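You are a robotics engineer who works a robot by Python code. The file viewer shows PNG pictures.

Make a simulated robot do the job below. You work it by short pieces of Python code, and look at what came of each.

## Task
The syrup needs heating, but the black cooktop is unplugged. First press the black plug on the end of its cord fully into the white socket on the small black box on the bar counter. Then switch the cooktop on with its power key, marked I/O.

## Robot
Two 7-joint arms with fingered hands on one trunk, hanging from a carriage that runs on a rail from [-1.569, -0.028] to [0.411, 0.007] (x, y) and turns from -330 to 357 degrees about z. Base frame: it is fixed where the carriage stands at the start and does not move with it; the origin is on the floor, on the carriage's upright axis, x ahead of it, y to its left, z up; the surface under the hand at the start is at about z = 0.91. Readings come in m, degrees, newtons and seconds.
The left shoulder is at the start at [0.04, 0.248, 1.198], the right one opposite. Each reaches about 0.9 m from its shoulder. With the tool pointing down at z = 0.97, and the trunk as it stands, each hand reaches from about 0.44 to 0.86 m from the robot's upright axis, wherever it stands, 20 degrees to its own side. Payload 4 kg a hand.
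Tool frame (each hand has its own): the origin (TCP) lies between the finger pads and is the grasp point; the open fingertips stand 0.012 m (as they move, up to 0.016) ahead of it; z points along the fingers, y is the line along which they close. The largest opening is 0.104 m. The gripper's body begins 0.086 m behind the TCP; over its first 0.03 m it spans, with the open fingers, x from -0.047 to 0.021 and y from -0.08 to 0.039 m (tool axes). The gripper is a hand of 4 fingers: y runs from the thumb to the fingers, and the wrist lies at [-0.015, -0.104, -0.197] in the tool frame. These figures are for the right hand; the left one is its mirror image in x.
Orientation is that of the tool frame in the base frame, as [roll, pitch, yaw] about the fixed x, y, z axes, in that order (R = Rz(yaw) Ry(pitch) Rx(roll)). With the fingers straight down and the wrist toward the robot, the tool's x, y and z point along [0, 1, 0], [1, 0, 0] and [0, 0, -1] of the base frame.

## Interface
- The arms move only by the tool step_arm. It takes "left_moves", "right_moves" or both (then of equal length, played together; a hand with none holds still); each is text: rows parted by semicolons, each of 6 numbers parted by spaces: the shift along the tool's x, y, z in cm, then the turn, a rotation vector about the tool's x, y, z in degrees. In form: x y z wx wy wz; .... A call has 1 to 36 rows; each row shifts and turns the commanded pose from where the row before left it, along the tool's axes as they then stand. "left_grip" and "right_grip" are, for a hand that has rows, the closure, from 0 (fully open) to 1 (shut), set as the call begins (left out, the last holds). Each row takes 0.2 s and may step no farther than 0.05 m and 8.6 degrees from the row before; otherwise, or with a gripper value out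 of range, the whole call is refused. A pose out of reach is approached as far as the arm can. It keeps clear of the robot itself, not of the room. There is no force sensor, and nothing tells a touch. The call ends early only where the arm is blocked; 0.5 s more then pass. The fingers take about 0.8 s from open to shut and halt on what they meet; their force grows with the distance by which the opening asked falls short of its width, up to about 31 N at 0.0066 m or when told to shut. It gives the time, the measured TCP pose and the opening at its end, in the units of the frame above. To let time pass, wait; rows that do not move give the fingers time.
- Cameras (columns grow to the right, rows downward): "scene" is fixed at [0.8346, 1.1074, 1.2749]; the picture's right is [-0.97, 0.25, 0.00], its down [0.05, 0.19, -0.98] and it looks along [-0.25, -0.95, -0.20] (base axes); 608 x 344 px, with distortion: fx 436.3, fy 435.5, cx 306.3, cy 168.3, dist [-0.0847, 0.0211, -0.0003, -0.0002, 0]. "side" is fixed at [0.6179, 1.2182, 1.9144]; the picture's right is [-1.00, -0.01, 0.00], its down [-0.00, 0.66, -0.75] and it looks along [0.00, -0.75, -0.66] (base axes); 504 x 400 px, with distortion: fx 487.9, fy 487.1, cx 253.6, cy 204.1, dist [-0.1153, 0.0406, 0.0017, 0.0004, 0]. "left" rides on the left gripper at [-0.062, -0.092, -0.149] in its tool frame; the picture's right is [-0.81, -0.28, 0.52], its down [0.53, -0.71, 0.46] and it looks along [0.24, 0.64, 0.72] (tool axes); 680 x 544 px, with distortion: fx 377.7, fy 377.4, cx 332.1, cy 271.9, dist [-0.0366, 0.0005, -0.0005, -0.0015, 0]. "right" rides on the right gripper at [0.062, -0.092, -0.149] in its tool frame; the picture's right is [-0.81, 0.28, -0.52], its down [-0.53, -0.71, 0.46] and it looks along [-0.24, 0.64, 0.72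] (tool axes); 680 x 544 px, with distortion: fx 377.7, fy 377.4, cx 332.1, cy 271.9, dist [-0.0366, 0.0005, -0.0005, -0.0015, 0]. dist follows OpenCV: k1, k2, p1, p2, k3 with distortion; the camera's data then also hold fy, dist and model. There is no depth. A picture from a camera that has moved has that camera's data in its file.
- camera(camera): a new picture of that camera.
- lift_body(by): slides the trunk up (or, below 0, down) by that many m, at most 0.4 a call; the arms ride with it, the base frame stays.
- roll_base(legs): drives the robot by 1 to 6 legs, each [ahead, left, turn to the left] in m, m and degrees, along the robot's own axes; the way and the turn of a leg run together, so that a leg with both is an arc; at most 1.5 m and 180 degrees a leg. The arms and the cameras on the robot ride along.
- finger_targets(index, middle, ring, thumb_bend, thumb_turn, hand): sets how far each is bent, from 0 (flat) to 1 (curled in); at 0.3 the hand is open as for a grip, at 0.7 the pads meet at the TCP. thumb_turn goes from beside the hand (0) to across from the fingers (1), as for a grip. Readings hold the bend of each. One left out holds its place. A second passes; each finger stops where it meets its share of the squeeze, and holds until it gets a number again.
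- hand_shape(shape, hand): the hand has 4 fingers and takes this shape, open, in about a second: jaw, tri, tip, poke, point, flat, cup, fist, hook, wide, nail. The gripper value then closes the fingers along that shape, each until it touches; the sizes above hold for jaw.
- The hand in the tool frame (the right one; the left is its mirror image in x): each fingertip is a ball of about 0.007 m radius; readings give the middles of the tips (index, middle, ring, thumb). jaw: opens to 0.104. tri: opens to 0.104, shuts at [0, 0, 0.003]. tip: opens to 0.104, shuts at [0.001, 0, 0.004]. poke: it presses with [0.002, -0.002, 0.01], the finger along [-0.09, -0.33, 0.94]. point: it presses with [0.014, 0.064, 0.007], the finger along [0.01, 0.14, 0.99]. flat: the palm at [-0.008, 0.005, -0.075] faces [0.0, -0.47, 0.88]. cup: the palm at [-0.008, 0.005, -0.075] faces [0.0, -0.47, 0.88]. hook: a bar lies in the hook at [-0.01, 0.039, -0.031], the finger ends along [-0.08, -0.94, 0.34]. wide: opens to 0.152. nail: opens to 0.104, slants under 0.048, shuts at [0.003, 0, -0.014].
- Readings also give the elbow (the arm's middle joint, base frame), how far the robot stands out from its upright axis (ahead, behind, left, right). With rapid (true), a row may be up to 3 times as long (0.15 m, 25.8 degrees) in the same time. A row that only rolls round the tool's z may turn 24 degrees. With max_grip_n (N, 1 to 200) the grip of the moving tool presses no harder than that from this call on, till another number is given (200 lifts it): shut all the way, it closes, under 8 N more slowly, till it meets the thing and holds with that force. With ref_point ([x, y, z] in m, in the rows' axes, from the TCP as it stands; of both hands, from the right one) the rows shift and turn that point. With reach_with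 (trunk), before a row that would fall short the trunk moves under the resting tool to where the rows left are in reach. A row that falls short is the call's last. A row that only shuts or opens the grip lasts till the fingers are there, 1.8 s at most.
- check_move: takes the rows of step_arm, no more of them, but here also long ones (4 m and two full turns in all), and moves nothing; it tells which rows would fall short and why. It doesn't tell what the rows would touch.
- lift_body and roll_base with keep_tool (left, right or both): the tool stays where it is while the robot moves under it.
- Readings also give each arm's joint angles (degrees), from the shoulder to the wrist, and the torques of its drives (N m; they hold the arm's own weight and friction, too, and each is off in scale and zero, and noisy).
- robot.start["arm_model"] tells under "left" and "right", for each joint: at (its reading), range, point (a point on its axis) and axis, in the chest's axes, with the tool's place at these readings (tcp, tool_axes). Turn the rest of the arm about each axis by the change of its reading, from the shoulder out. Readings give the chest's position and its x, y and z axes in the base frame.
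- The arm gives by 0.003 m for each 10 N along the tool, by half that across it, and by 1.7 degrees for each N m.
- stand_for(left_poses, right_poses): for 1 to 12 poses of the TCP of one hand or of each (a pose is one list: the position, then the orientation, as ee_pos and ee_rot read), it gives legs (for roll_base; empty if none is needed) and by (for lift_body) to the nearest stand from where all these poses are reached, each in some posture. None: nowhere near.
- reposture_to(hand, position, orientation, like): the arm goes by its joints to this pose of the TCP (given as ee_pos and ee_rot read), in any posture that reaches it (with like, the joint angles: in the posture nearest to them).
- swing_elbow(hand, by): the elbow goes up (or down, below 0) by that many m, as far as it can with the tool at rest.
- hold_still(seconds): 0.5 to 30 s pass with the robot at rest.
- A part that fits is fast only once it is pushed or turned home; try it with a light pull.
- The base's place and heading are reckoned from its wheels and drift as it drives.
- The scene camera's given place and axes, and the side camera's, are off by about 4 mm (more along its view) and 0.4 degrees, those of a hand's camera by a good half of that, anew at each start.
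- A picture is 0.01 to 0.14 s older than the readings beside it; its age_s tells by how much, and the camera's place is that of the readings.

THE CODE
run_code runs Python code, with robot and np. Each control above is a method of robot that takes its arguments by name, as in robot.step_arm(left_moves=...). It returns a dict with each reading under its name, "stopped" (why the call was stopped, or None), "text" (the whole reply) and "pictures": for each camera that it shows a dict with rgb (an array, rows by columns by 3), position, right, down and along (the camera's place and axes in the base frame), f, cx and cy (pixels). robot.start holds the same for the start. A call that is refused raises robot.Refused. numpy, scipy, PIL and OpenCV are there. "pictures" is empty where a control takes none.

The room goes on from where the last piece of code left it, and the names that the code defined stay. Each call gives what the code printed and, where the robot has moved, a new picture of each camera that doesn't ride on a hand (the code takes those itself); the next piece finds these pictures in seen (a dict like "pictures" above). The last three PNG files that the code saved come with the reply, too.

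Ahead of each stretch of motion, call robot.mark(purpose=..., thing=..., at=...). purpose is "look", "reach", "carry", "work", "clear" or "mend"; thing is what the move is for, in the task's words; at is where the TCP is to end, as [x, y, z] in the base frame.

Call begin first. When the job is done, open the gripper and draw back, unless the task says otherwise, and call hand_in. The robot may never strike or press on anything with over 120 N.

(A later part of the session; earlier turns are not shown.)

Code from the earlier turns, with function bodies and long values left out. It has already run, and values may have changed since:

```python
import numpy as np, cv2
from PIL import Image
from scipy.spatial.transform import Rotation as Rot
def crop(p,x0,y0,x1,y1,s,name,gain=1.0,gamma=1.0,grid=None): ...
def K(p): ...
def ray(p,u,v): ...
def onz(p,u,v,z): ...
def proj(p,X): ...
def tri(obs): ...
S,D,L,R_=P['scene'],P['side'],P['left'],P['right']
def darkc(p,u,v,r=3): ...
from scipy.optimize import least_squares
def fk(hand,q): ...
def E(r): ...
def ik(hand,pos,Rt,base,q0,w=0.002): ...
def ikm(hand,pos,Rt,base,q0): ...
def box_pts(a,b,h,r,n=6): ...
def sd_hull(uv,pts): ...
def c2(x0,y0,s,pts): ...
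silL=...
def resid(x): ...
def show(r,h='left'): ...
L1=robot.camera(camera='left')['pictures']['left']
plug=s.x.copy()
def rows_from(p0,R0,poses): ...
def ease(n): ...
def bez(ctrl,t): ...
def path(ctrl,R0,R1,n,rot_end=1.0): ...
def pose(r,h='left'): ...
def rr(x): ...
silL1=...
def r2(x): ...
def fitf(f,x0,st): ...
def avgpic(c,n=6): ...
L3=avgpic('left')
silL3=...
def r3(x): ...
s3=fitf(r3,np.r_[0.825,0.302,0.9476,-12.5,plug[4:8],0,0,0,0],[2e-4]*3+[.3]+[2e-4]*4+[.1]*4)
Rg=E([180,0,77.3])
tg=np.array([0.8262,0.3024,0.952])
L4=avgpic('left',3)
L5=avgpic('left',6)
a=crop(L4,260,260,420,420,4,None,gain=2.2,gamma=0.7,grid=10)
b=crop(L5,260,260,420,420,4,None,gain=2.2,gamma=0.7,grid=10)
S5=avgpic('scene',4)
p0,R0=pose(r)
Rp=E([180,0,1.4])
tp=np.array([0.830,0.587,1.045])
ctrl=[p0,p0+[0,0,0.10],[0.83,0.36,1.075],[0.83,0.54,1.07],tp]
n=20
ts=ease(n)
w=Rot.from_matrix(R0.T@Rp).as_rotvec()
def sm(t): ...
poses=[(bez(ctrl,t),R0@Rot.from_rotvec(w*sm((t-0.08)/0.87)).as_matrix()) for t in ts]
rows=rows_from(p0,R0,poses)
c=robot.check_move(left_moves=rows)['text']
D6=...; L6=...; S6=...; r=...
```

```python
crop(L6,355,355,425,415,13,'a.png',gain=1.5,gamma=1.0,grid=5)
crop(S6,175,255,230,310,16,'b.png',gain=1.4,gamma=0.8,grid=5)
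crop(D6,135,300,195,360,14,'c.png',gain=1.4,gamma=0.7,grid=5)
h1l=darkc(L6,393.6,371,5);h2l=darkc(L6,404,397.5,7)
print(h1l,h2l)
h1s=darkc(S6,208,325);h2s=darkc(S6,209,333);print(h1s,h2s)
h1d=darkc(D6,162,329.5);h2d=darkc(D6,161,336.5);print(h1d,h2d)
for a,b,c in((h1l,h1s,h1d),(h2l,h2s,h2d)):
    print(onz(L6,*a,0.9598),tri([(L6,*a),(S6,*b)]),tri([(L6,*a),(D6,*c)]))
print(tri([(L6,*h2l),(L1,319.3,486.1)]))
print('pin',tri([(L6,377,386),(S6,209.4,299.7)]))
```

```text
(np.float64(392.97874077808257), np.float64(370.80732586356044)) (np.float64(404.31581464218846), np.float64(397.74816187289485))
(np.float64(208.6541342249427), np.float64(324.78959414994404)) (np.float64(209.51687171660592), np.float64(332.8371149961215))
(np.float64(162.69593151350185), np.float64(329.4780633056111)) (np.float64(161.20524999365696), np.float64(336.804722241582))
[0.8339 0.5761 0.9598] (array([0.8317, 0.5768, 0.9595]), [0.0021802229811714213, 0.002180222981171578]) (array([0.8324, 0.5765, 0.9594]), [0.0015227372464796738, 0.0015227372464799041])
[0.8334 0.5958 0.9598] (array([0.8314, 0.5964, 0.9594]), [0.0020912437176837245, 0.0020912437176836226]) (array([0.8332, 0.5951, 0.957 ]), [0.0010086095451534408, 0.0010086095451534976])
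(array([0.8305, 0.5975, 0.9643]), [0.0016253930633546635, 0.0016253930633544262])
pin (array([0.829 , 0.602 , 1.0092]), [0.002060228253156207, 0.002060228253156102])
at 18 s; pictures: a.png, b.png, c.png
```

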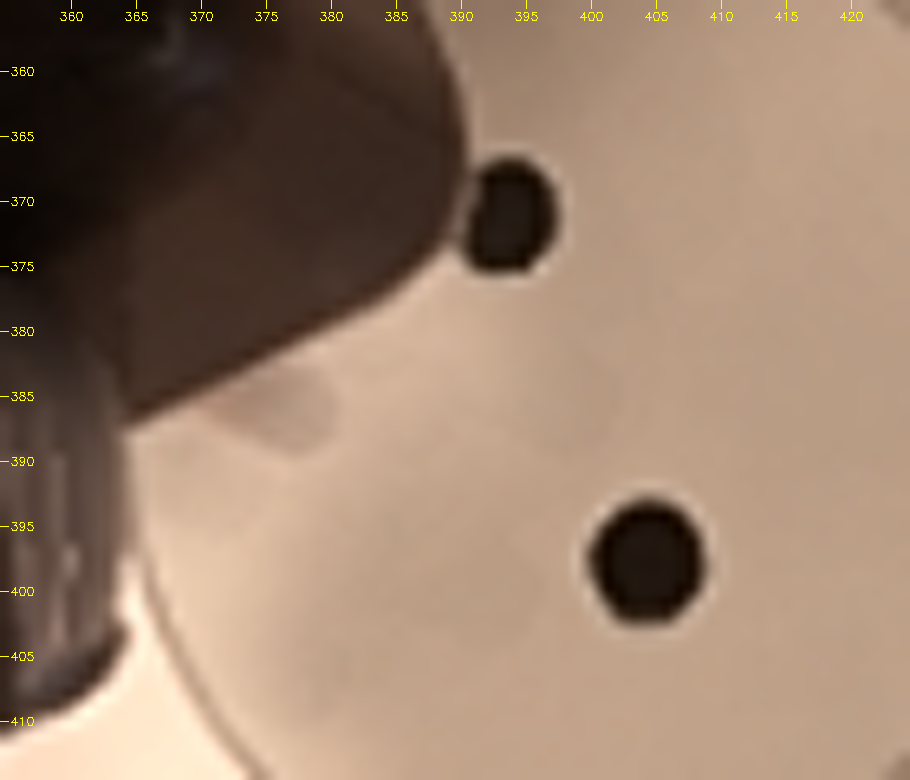

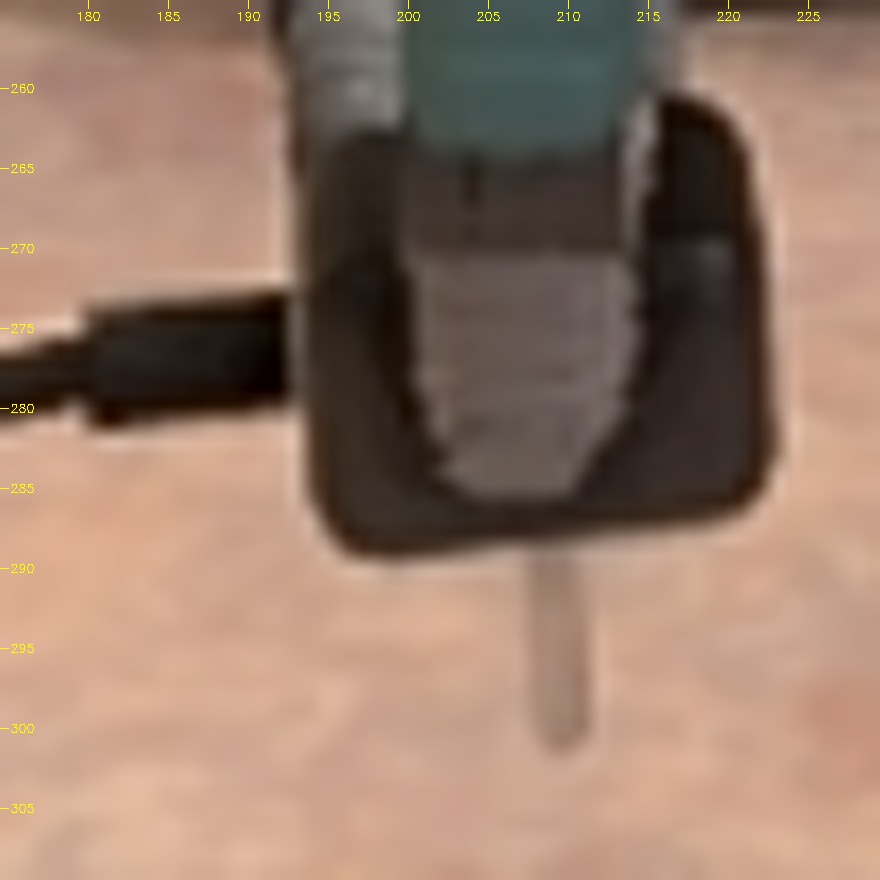

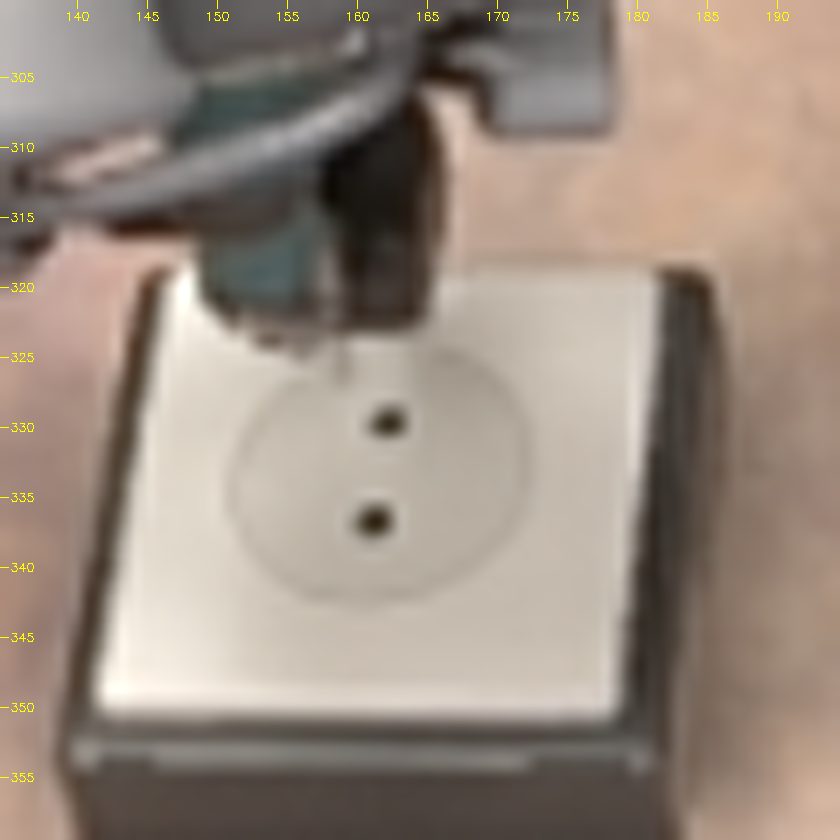

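```python
from scipy.ndimage import map_coordinates
def gray(p): return p['rgb'].astype(np.float32).mean(2)
def edge_refine(g,pt,nrm,rad=2.5,sign=None):
    t=np.arange(-rad,rad+.01,0.1)
    v=map_coordinates(g,[pt[1]+t*nrm[1],pt[0]+t*nrm[0]],order=3,mode='nearest') if False else map_coordinates(g,[pt[1]+t*nrm[1],pt[0]+t*nrm[0]],order=1)
    d=np.gradient(v)
    if sign: d=d*sign
    else: d=np.abs(d)
    d=np.clip(d-0.4*d.max(),0,None)
    return np.array(pt)+np.array(nrm)*(d*t).sum()/(d.sum()+1e-9)
def ridge_refine(g,pt,nrm,rad=2.5):
    t=np.arange(-rad,rad+.01,0.1)
    v=map_coordinates(g,[pt[1]+t*nrm[1],pt[0]+t*nrm[0]],order=1)
    v=np.interp(t,[t[0],t[-1]],[v[0],v[-1]])-v
    d=np.clip(v-0.4*v.max(),0,None)
    return np.array(pt)+np.array(nrm)*(d*t).sum()/(d.sum()+1e-9),v.max()
def circle_pts(p,c,rad,angs,search=3):
    g=gray(p);out=[]
    for a in np.radians(angs):
        e=np.array([np.cos(a),np.sin(a),0]);tn=np.array([-np.sin(a),np.cos(a),0])
        u=proj(p,c+rad*e);tt=proj(p,c+rad*e+1e-4*tn)-u;n=np.array([tt[1],-tt[0]]);n/=np.linalg.norm(n)
        q,st=ridge_refine(g,u,n,search)
        if st>3: out.append(q)
    return np.array(out)
def fit_circ(p,pts,z,c0):
    W=np.array([onz(p,*q,z)[:2] for q in pts])
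    f=least_squares(lambda x:np.linalg.norm(W-x[:2],axis=1)-x[2],[c0[0],c0[1],0.025],loss='soft_l1',f_scale=2e-4)
    return f.x,np.abs(f.fun).mean()
zs=0.9597
for nm,p,h1,h2 in(('S',S6,h1s,h2s),('D',D,(162.2,329.68),(161.19,336.78)),('L',L6,(393.3,371.1),h2l)):
    a,b=onz(p,*h1,zs),onz(p,*h2,zs);c=(a+b)/2
    angs=np.arange(0,360,6) if nm!='L' else np.arange(45,270,4)
    pts=circle_pts(p,c,0.025,angs,2.5 if nm!='L' else 4)
    f,e=fit_circ(p,pts,zs,c)
    pts=circle_pts(p,np.r_[f[:2],zs],f[2],angs,2)
    print(nm,c,np.linalg.norm(b-a),np.degrees(np.arctan2(*(b-a)[1::-1]))-90,fit_circ(p,pts,zs,c),len(pts))
# plate edges in L6 for yaw
def line_yaw(p,a,b,z,n=25):
    g=gray(p);a=np.array(a,float);b=np.array(b,float);t=(b-a)/np.linalg.norm(b-a);nr=np.array([t[1],-t[0]])
    W=np.array([onz(p,*edge_refine(g,a+(b-a)*s,nr),z)[:2] for s in np.linspace(0,1,n)])
    u,sv,vt=np.linalg.svd(W-W.mean(0));return np.degrees(np.arctan2(vt[0][1],vt[0][0]))%90,W.mean(0)
print(line_yaw(L6,(435,314),(488,407),zs),line_yaw(L6,(385,328),(422,306.5),zs),line_yaw(L6,(349,420),(364,468),zs))
```

```text
S [0.8296 0.5886 0.9597] 0.01950460144708715 0.7369615980127548 (array([0.8297, 0.5891, 0.0242]), np.float64(0.0002053591022641705)) 60
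D [0.8318 0.5876 0.9597] 0.019172739867875693 0.965077380897597 (array([0.8316, 0.5878, 0.0237]), np.float64(0.00023143493619168375)) 60
L [0.8336 0.586  0.9597] 0.01944285085649879 0.836723948283236 (array([0.8336, 0.5861, 0.0252]), np.float64(3.14027158504354e-05)) 57
(np.float64(1.0464721044619836), array([0.7903, 0.5898])) (np.float64(1.0248997873109715), array([0.8121, 0.5441])) (np.float64(1.059889387006507), array([0.8749, 0.6089]))
at 18 s; pictures: none, as the robot has not moved
```

```python
def shifted(p,d): q=dict(p);q['position']=np.array(p['position'])+d;return q
dS=np.array([0.8336-0.8296,0.586-0.5886,0]);dD=np.array([0.8336-0.8318,0.586-0.5876,0])
S6c,D6c=shifted(S6,dS),shifted(D6,dD)
def refine_poly(p,poly,step=2.0,rad=2.0):
    g=gray(p);out=[]
    for a,b in zip(poly[:-1],poly[1:]):
        a=np.array(a,float);b=np.array(b,float);l=np.linalg.norm(b-a);t=(b-a)/l;nr=np.array([t[1],-t[0]])
        for s_ in np.arange(0,l,step): out.append(edge_refine(g,a+t*s_,nr,rad))
    return out
eL=refine_poly(L6,[(300.3,342),(302.5,334.5),(308,329.7),(318,323.5)])[0:4]+refine_poly(L6,[(321,321.7),(326,318.5)])+refine_poly(L6,[(351,305.2),(356,306.3),(364,312.5),(372,320),(377,330),(388,356),(390.3,364)])+refine_poly(L6,[(388,374),(384,377.8),(366,386.6)])
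eS=refine_poly(S6,[(193.4,282),(194,286),(196,288.6),(199,289.4),(206,288.6)],1.5)+refine_poly(S6,[(213,287.8),(219,287),(222,285),(223,281),(222.2,270),(221.3,264),(219.5,261.5),(216.5,260.7)],1.5)
pinL=c2(355,355,13,[(215,415),(245,437),(275,452),(300,456),(325,445),(338,420),(335,395),(320,375)])
pinS=refine_poly(S6,[(207.3,291),(207.7,299.5)],2,1.5)+refine_poly(S6,[(211.3,299),(210.9,291)],2,1.5)+[edge_refine(gray(S6),(209.5,301.3),(0,1),2)]
relS=refine_poly(S6,[(181,273.6),(191,272.7)],2,1.5)+refine_poly(S6,[(191,280),(181,281)],2,1.5)
def sph(n=10):
    return np.array([[np.cos(a)*np.cos(b),np.sin(a)*np.cos(b),np.sin(b)] for a in np.linspace(0,2*np.pi,2*n,endpoint=False) for b in np.linspace(-np.pi/2,np.pi/2,n)])
SP=sph(12)
def plug_model(x):
    # plug frame: x along cord, y along pins, z up
    Rm=E(x[3:6]);c=x[:3];a,b,h,rr_,pl,pr=x[6:12]
    B=box_pts(b,a,h,rr_)@Rm.T+c
    pins=[np.vstack([SP*pr+[0,sy*0.0095,-h/2-pl+pr],SP*pr+[0,sy*0.0095,-h/2]])@Rm.T+c for sy in(1,-1)]
    tips=[Rm@[0,sy*0.0095,-h/2-pl]+c for sy in(1,-1)]
    return B,pins,tips
prior=np.array([0.0335,0.0348,0.0257,0.0054,0.019,0.002])
def r6(x):
    B,pins,tips=plug_model(x)
    return np.r_[sd_hull(proj(L6,B),eL),sd_hull(proj(L6,pins[0]),pinL),sd_hull(proj(S6c,B),eS)*1.5,sd_hull(proj(S6c,pins[0]),pinS)*1.5,(proj(D6c,tips[0])-[158.9,326.8])*0.7,(x[6:12]-prior)/np.array([4e-4,4e-4,4e-4,5e-4,1e-3,3e-4])*0.5]
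s6=fitf(r6,np.r_[0.831,0.591,1.042,0,0,1.5,prior],[2e-4]*3+[.3]*3+[1e-4]*6)
print(s6.x,np.abs(s6.fun).mean()); B,pins,tips=plug_model(s6.x); print(tips,np.mean(tips,0))
print('sd',np.sqrt(np.diag(np.linalg.inv(s6.jac.T@s6.jac)))*0.3)
def overlay(p,pc,x0,y0,x1,y1,sc,shapes,pts=[],**kw):
    im=crop(p,x0,y0,x1,y1,sc,None,**kw)
    for sh in shapes:
        cv2.polylines(im,[cv2.convexHull(((proj(pc,sh)-[x0,y0]+0.5)*sc).astype(np.int32))],True,(0,255,0),1)
    for q in pts: cv2.circle(im,tuple(((np.array(q)-[x0,y0]+0.5)*sc).astype(int)),2,(255,0,0),-1)
    return im
Image.fromarray(overlay(L6,L6,290,295,410,410,8,[B]+pins,eL+pinL,gain=1.4,gamma=0.7)).save('a.png')
Image.fromarray(overlay(S6,S6c,175,255,230,310,14,[B]+pins,eS+pinS,gain=1.4,gamma=0.7)).save('b.png')
```

```text
[0.8313 0.5905 1.0383 2.0678 0.5323 0.3879 0.0342 0.0355 0.026  0.0052
 0.0184 0.0021] 0.27391743158840237
[array([0.831 , 0.6011, 1.0073]), array([0.8311, 0.5822, 1.0066])] [0.831  0.5917 1.0069]
sd [0.     0.0001 0.0001 0.275  0.1624 0.1734 0.0001 0.0001 0.0002 0.0001
 0.0002 0.0001]
at 18 s; pictures: a.png, b.png
```

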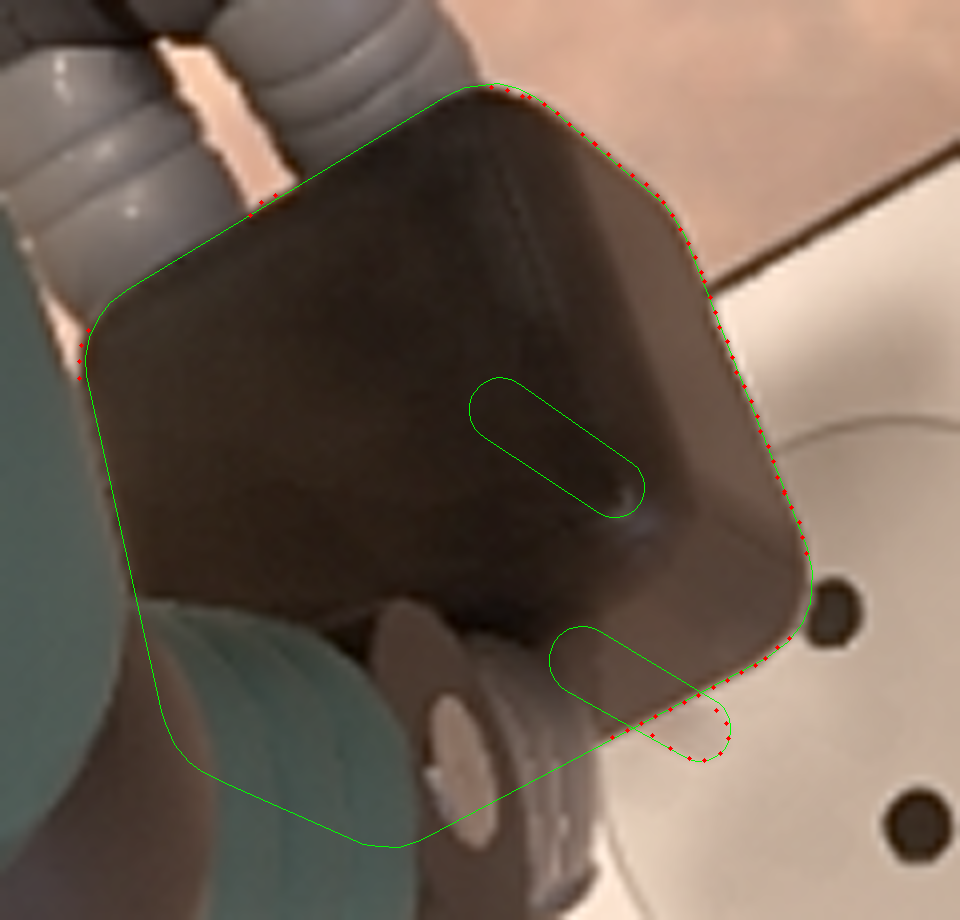

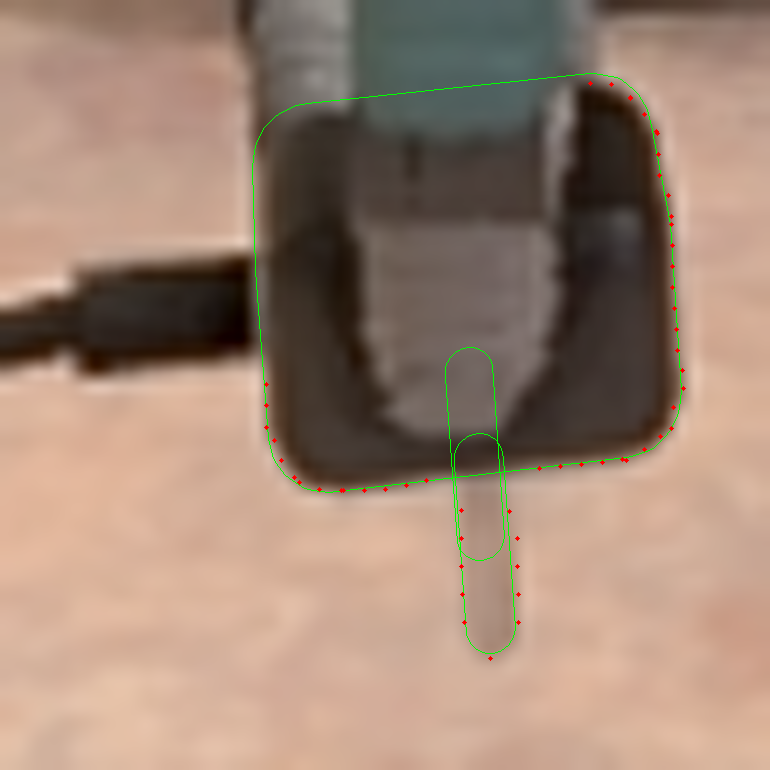

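```python
p0,R0=pose(r)
tipm=np.mean(tips,0); tip_tool=R0.T@(tipm-p0); print(tip_tool)
plugR_tool=R0.T@E(s6.x[3:6]); plugc_tool=R0.T@(s6.x[:3]-p0)
dR=E([0.4,0.1,1.05])@E(s6.x[3:6]).T
R1=dR@R0
sock=np.array([0.8336,0.586,0.9597])
p1=sock+[0,0,0.005]-R1@tip_tool
print(p1,Rot.from_matrix(R1).as_euler('xyz',degrees=True))
robot.mark(purpose='carry',thing='black plug',at=p1.tolist())
r=robot.step_arm(left_moves=rows_from(p0,R0,path([p0,[p1[0],p1[1],1.02],p1],R0,R1,6,0.8))); show(r)
L7=avgpic('left',6); S7=avgpic('scene',6); D7=avgpic('side',6)
crop(L7,300,300,460,460,6,'a.png',gain=1.4,gamma=0.8,grid=10)
crop(S7,180,285,240,344,15,'b.png',gain=1.3,gamma=0.8,grid=5)
crop(D7,135,300,195,360,14,'c.png',gain=1.4,gamma=0.7,grid=5)
```

```text
[ 0.0013 -0.0042  0.0394]
[0.8322 0.583  1.0042] [178.2241  -0.3996   2.1772]
stopped None t 19.1
   ee_pos [0.8324, 0.5834, 1.002]
   ee_rot [178.4, -0.2, 1.9]
   opening 0.0216
   joint angles [32.9, 64.1, -23.7, 56.3, 102.5, -99.5, -106.7]
   joint torques [10.61, 15.45, 7.31, 2.46, 0.73, -0.16, 0.11]
   elbow [0.5256, 0.5396, 1.2248]
   fingertips [[-0.0094, 0.0186, 0.0036], [0.0092, 0.0182, 0.004], [0.0247, -0.0048, -0.0646], [0.0003, -0.0236, 0.0028]]
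   bend [0.61, 0.61, 1.0, 0.57, 1.0]
  base [0.3815, 0.0077, 0.1] chest [0.3786, 0.0069, 1.3374]
at 19 s; pictures: scene, side, a.png, b.png, c.png
```

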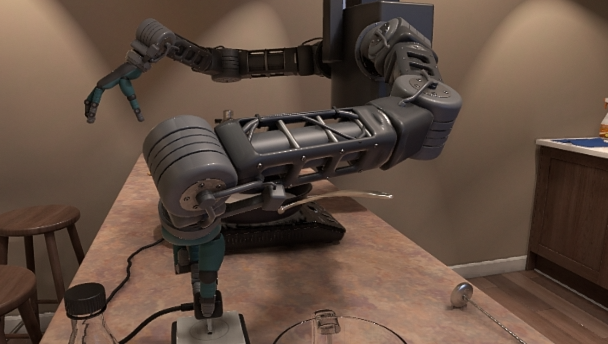

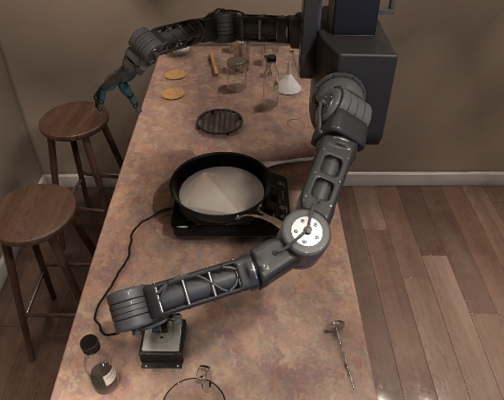

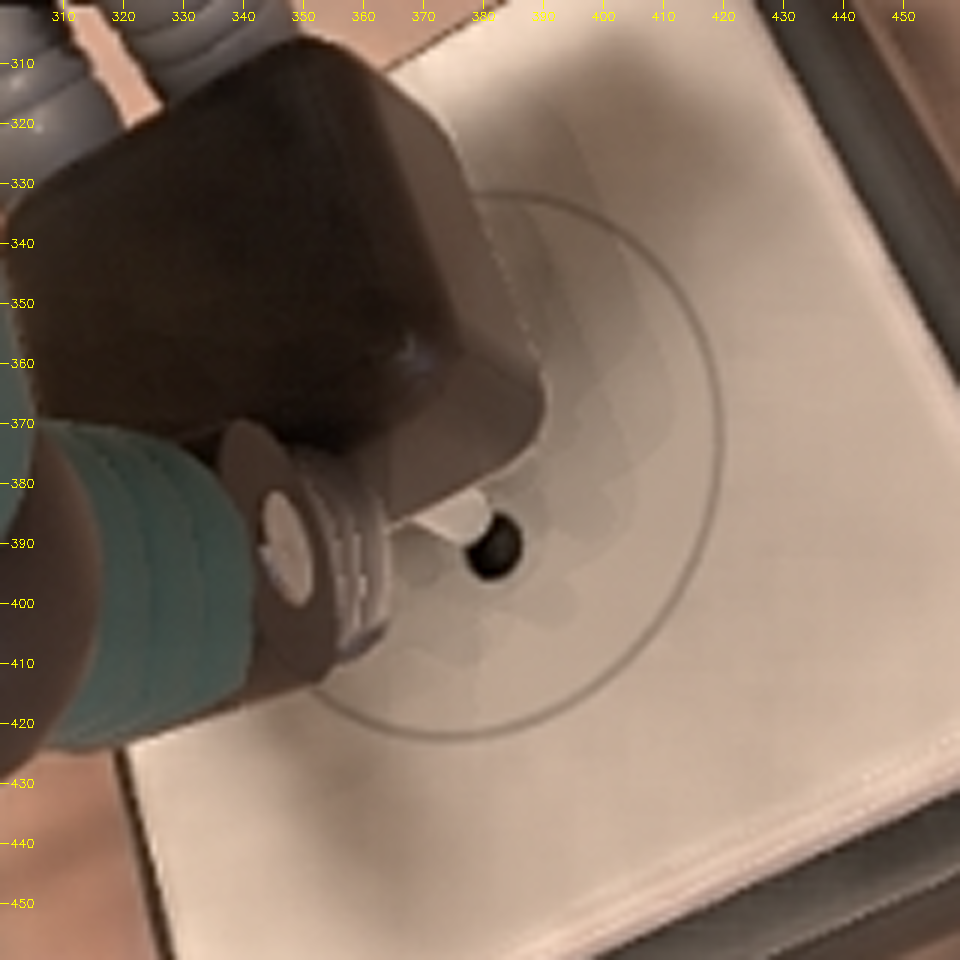

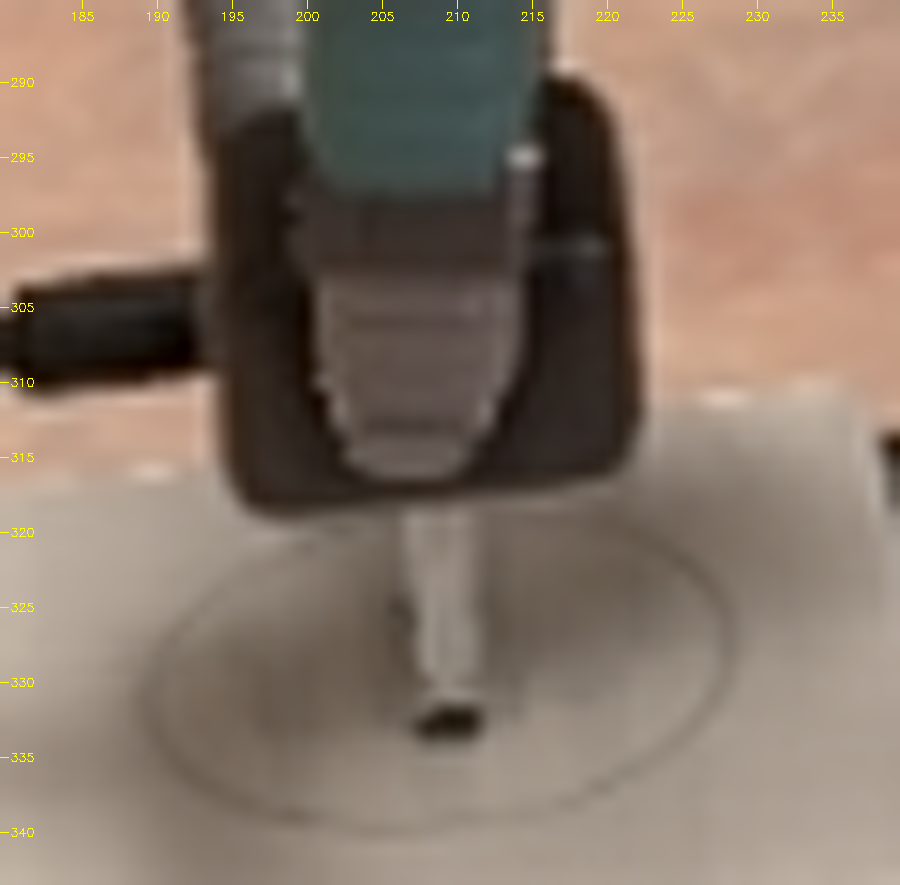

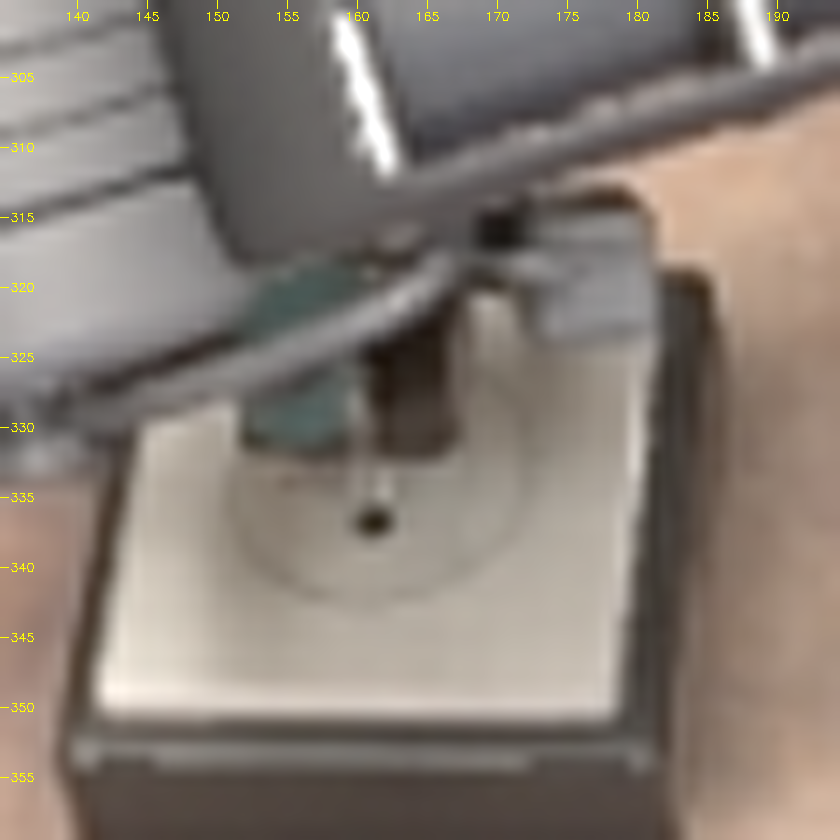

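```python
crop(L7,365,372,395,402,30,'a.png',gain=1.4,gamma=0.8,grid=5)
pts=circle_pts(L7,sock,0.0252,np.arange(70,260,4),4); f,e=fit_circ(L7,pts,zs,sock)
pts=circle_pts(L7,np.r_[f[:2],zs],f[2],np.arange(70,260,4),2); f,e=fit_circ(L7,pts,zs,sock); print('circle',f,e)
hh=onz(L7,381.6,390.6,zs);print('hole',hh)
S7c=shifted(S7,hh-onz(S7,*h2s,zs))
pt=tri([(L7,377.3,385.8),(S7c,209.4,329.9)]);print('pin ball centre',pt,pt[0]-hh)
for z in (0.963,0.9645,0.966,0.9675): print(z,onz(L7,377.3,385.8,z)-hh, proj(S7c,onz(L7,377.3,385.8,z)))
p7,R7=pose(r);print('pred tips',p7+R7@tip_tool)
crop(S7,200,315,220,338,36,'b.png',gain=1.6,gamma=0.9,grid=2)
```

```text
circle [0.8337 0.5867 0.0255] 3.021676455630334e-05
hole [0.8336 0.5964 0.9597]
pin ball centre (array([0.8337, 0.5943, 0.9628]), [0.00024424722144123515, 0.0002442472214413324]) [ 0.0001 -0.0021  0.0031]
0.963 [ 0.0003 -0.0021  0.0033] [209.1009 329.7209]
0.9645 [-0.0003 -0.0014  0.0048] [209.4882 328.9135]
0.966 [-0.0008 -0.0007  0.0063] [209.8769 328.1034]
0.9675 [-0.0013 -0.0001  0.0078] [210.2669 327.2906]
pred tips [0.8337 0.5865 0.9625]
at 19 s; pictures: a.png, b.png
```

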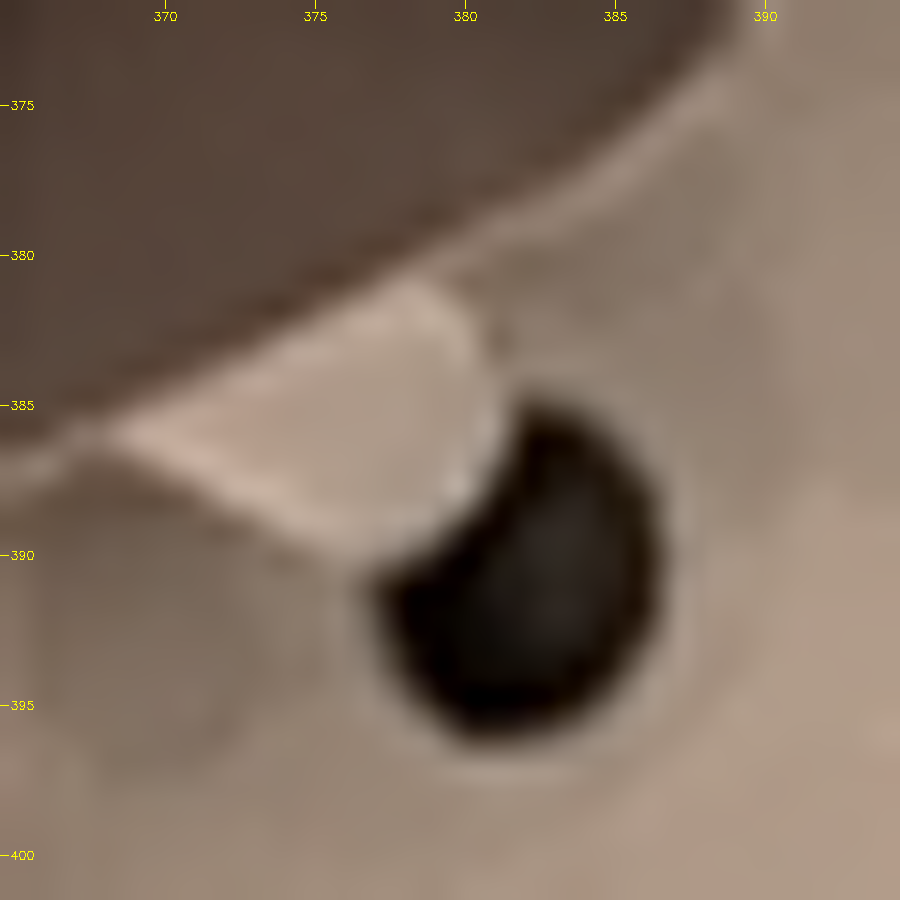

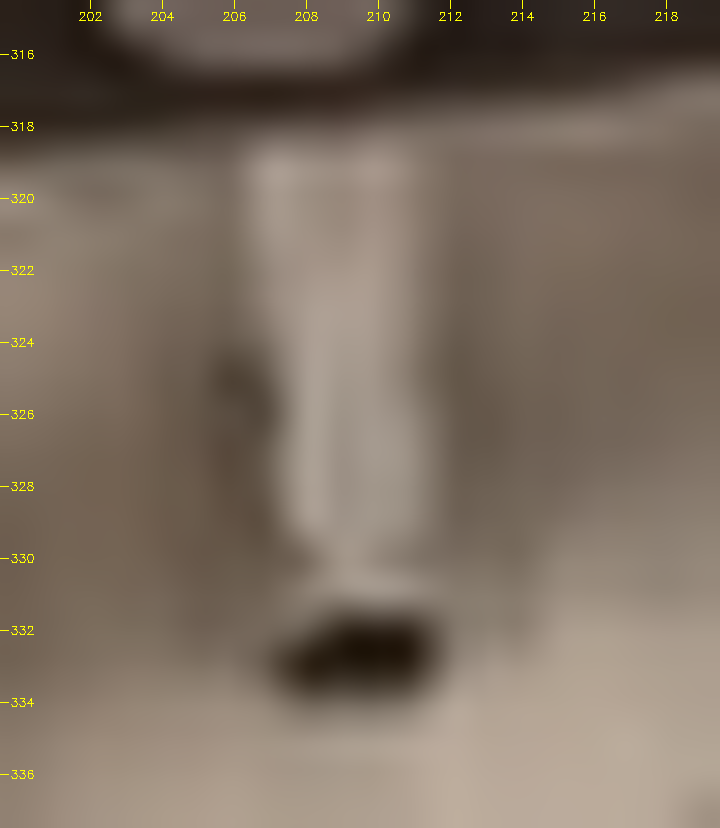

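```python
def shift_rows(r,ds,h='left'):
    p,Rm=pose(r,h)
    return '; '.join(' '.join('%.3f'%v for v in np.r_[Rm.T@np.array(d)*100,0,0,0]) for d in ds)
robot.mark(purpose='work',thing='black plug into the white socket',at=[0.8326,0.5842,0.9805])
r=robot.step_arm(left_moves=shift_rows(r,[[0.0002,0.0008,-0.001],[0,0,-0.002],[0,0,-0.003],[0,0,-0.003]])); show(r)
L8=avgpic('left',4); S8=avgpic('scene',4)
crop(L8,300,300,460,460,6,'a.png',gain=1.4,gamma=0.8,grid=10)
crop(S8,180,285,240,344,15,'b.png',gain=1.3,gamma=0.8,grid=5)
```

```text
stopped None t 20.2
   ee_pos [0.8331, 0.5848, 0.9943]
   ee_rot [178.4, -0.1, 2.0]
   opening 0.0216
   joint angles [33.4, 63.1, -24.1, 54.7, 101.6, -99.3, -107.7]
   joint torques [10.47, 14.68, 6.88, 2.53, 0.58, -0.02, 0.05]
   elbow [0.5288, 0.5389, 1.2185]
   fingertips [[-0.0094, 0.0186, 0.0036], [0.0092, 0.0182, 0.004], [0.0247, -0.0048, -0.0646], [0.0003, -0.0236, 0.0028]]
   bend [0.61, 0.61, 1.0, 0.57, 1.0]
  base [0.3815, 0.0077, 0.1] chest [0.3787, 0.007, 1.3374]
at 20 s; pictures: scene, side, a.png, b.png
```

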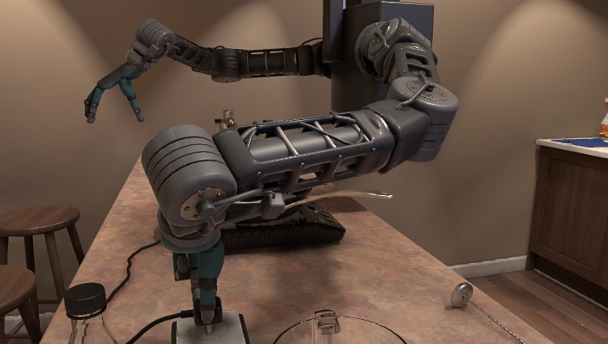

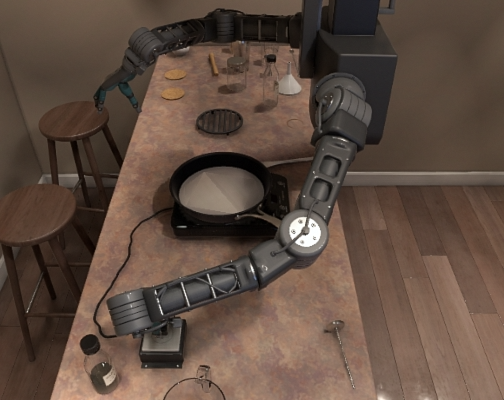

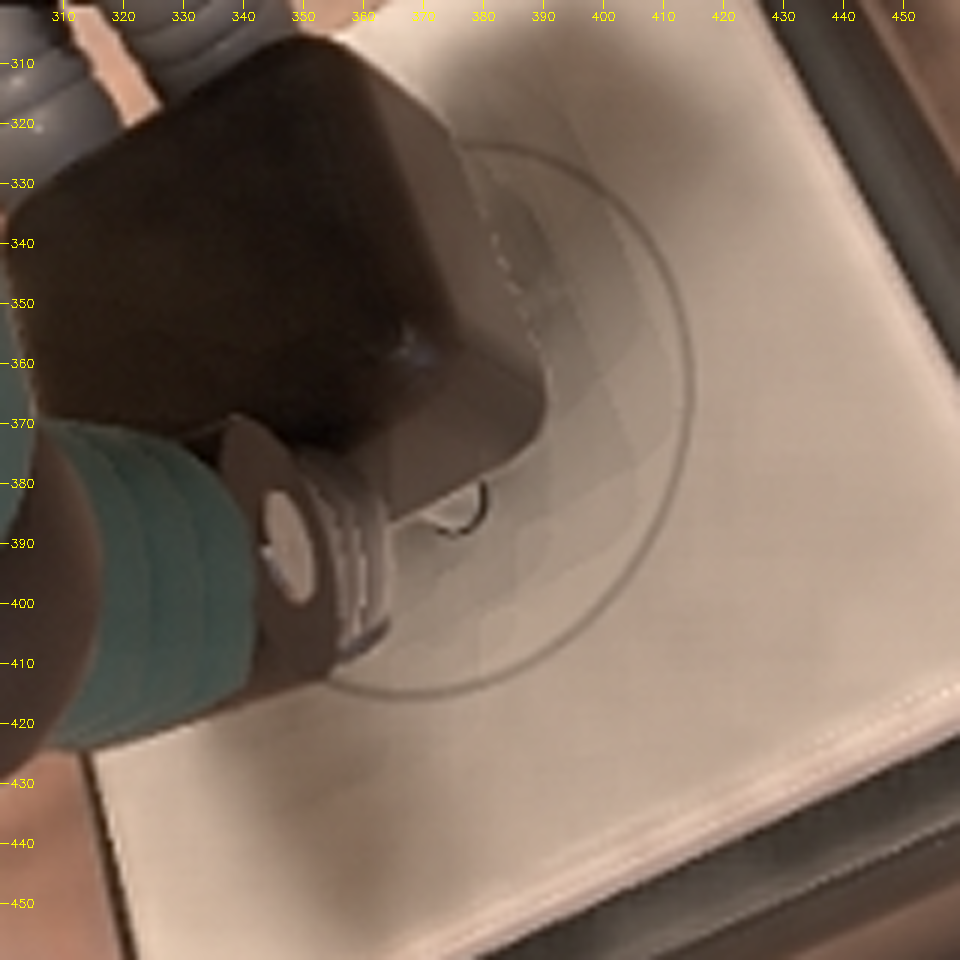

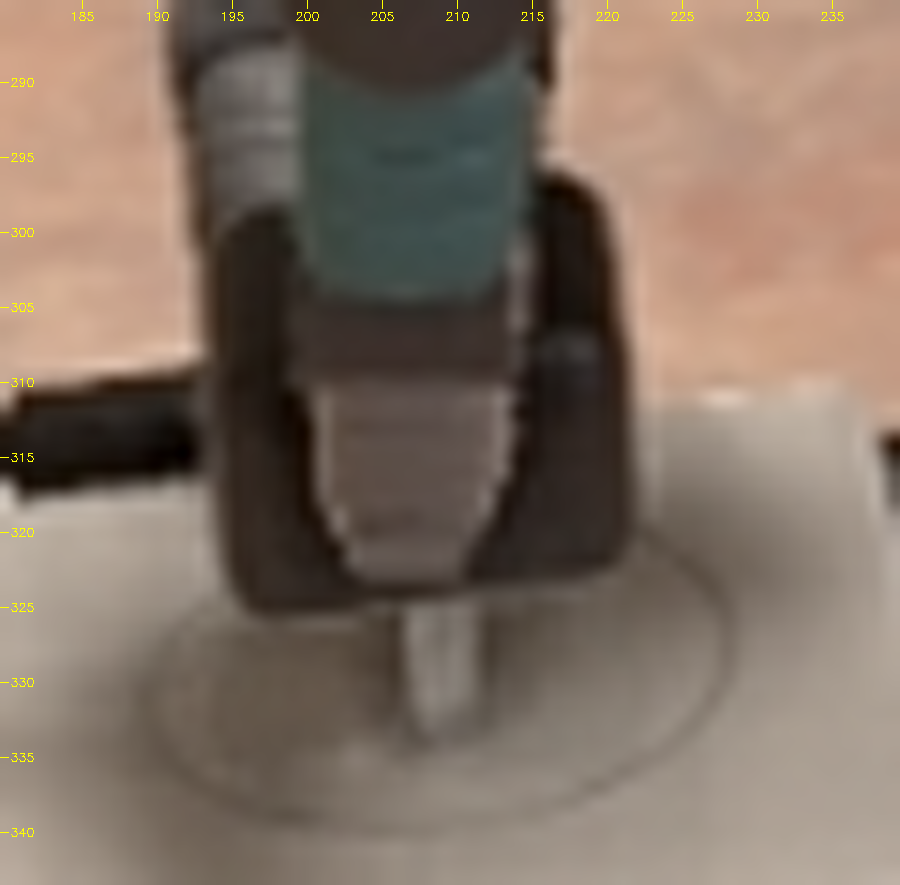

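```python
robot.mark(purpose='work',thing='black plug into the white socket',at=[0.8331,0.5848,0.9805])
r=robot.step_arm(left_moves=shift_rows(r,[[0,0,-0.004]]*4+[[0,0,-0.003]])); show(r)
L9=avgpic('left',4); S9=avgpic('scene',4)
crop(L9,280,280,440,440,6,'a.png',gain=1.4,gamma=0.8,grid=10)
crop(S9,180,285,240,344,15,'b.png',gain=1.3,gamma=0.8,grid=5)
```

```text
stopped None t 21.7
   ee_pos [0.8335, 0.5843, 0.9815]
   ee_rot [178.2, -0.8, 2.2]
   opening 0.0222
   joint angles [32.3, 62.5, -23.8, 54.0, 101.6, -98.2, -108.9]
   joint torques [4.38, 10.76, 2.13, -0.2, -1.45, 1.3, -0.3]
   elbow [0.5296, 0.5389, 1.2148]
   fingertips [[-0.0099, 0.0193, 0.0042], [0.0092, 0.0182, 0.004], [0.0246, -0.0038, -0.066], [-0.0004, -0.0233, 0.0032]]
   bend [0.61, 0.61, 1.0, 0.57, 1.0]
  base [0.3815, 0.0077, 0.1] chest [0.3805, 0.0071, 1.3372]
at 22 s; pictures: scene, side, a.png, b.png
```

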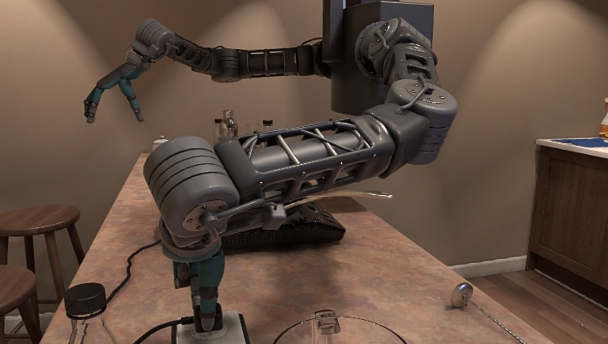

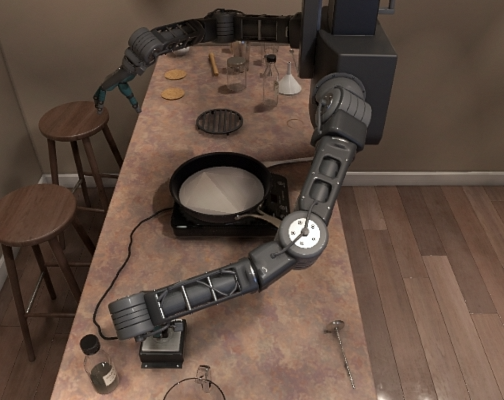

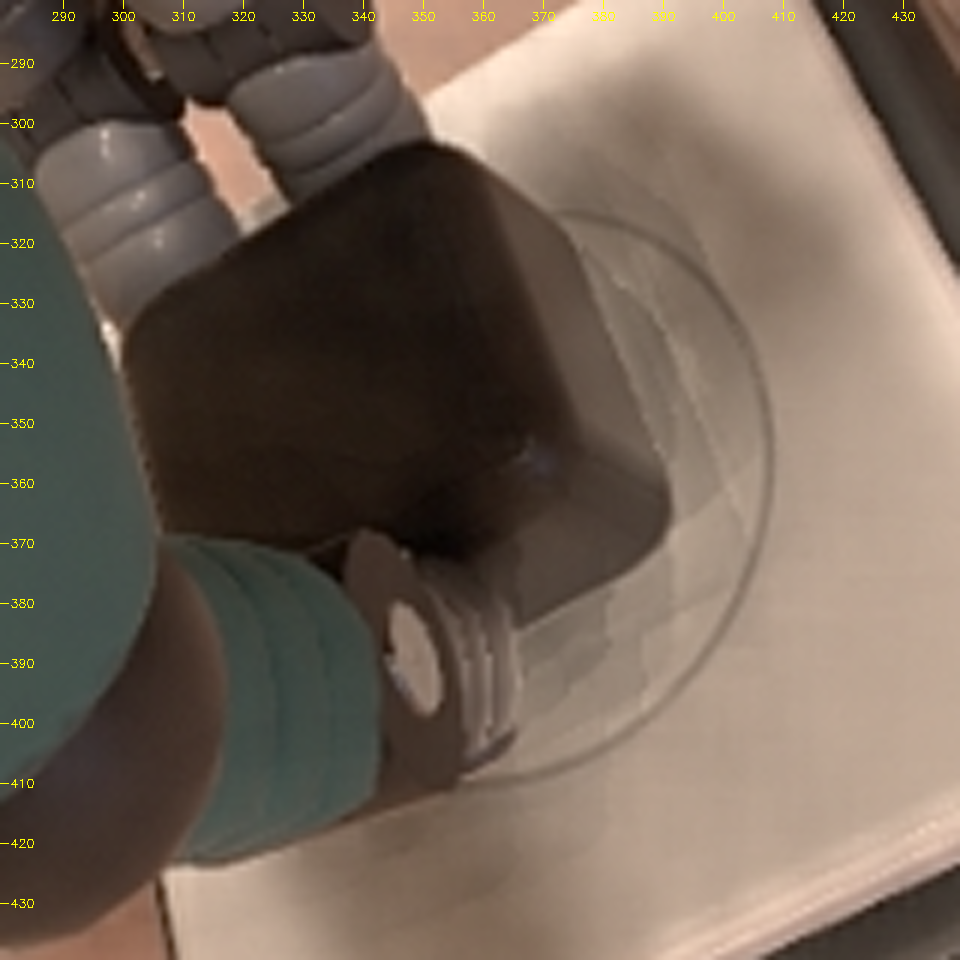

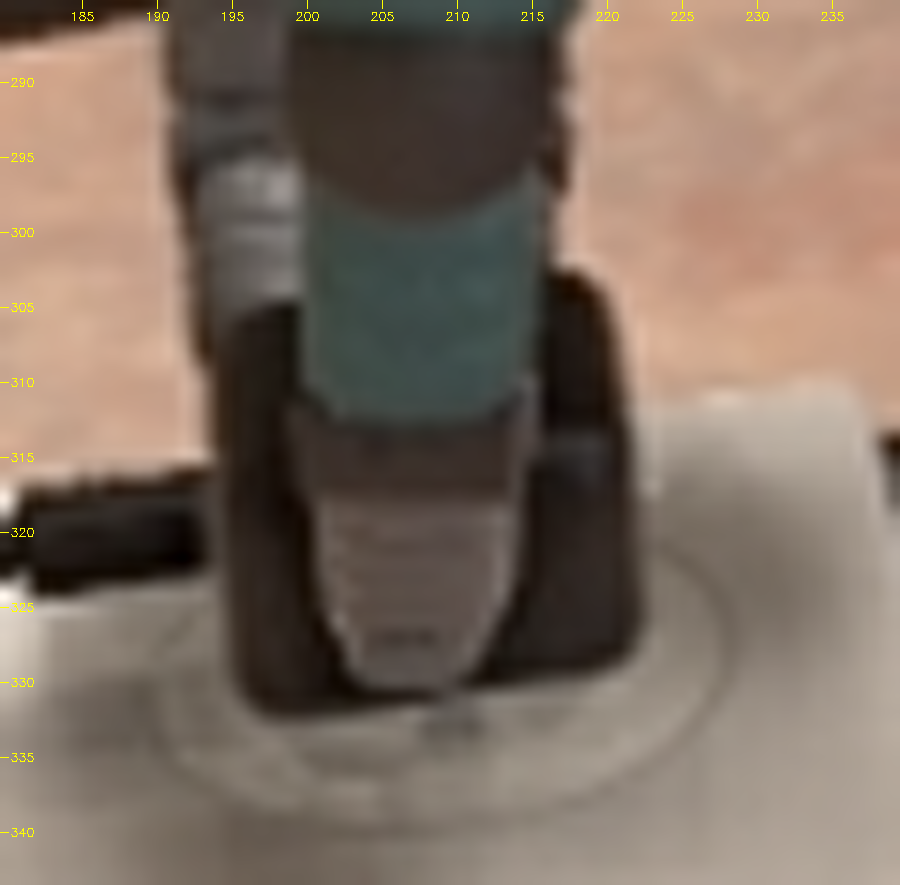

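```python
def jac_force(hand,r,tau0):
    q=np.array(r[hand+'_joint angles']);p,Rm,_=fk(hand,q);J=[]
    for i in range(7):
        d=np.zeros(7);d[i]=0.01;pp,_,_=fk(hand,q+d);J.append((pp-p)/np.radians(0.01))
    J=np.array(J);dt=np.array(r[hand+'_joint torques'])-tau0
    return np.linalg.lstsq(J,dt,rcond=None)[0]
tau0=np.array([10.47,14.68,6.88,2.53,0.58,-0.02,0.05])
print('force',jac_force('left',r,tau0))
def gap_S(Sx,v0):
    g=gray(Sx)
    e=[edge_refine(g,(u,v0-(u-208)*0.115),(0,1),2.5,sign=1) for u in (199,200,201,202,215,216,217,218)]
    def f(x):
        B=box_pts(0.0355,0.0342,0.026,0.0052)@E([0,0,1.05]).T+[sock[0],sock[1],zs+0.013+x[0]]
        return sd_hull(proj(S6c,B),e)
    s_=fitf(f,[0.003],[2e-4]);return s_.x,np.round(e,1)[[0,-1]]
print(gap_S(S7,317.5),gap_S(S8,324.2),gap_S(S9,331))
```

```text
force [  2.3734   2.4974 -17.4188]
(array([0.0233]), array([[199. , 319.2],
       [218. , 316.5]])) (array([0.0143]), array([[199. , 325.5],
       [218. , 323.2]])) (array([0.0047]), array([[199. , 332.5],
       [218. , 329.8]]))
at 22 s; pictures: none, as the robot has not moved
```

```python
robot.mark(purpose='work',thing='black plug into the white socket',at=[0.8335,0.5843,0.976])
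r=robot.step_arm(left_moves=shift_rows(r,[[0,0,-0.003]]*3)); show(r)
print('force',jac_force('left',r,tau0))
L10=avgpic('left',4); S10=avgpic('scene',4)
print(gap_S(S10,333.3))
crop(L10,280,280,440,440,6,'a.png',gain=1.4,gamma=0.8,grid=10)
crop(S10,180,285,240,344,15,'b.png',gain=1.3,gamma=0.8,grid=5)
```

```text
stopped None t 22.8
   ee_pos [0.8344, 0.5838, 0.977]
   ee_rot [178.2, -0.8, 2.1]
   opening 0.0222
   joint angles [32.5, 61.9, -23.9, 53.2, 101.1, -98.1, -109.6]
   joint torques [3.16, 8.19, 0.27, -1.61, -2.46, 2.82, -0.53]
   elbow [0.5289, 0.5373, 1.2148]
   fingertips [[-0.0099, 0.0193, 0.0042], [0.0086, 0.0199, 0.0032], [0.0246, -0.0038, -0.066], [-0.0027, -0.0222, 0.0023]]
   bend [0.6, 0.61, 1.0, 0.57, 1.0]
  base [0.3815, 0.0077, 0.1] chest [0.3804, 0.0073, 1.3371]
force [  8.3147   4.7433 -26.8742]
(array([0.0003]), array([[199. , 335.5],
       [218. , 333. ]]))
at 23 s; pictures: scene, side, a.png, b.png
```

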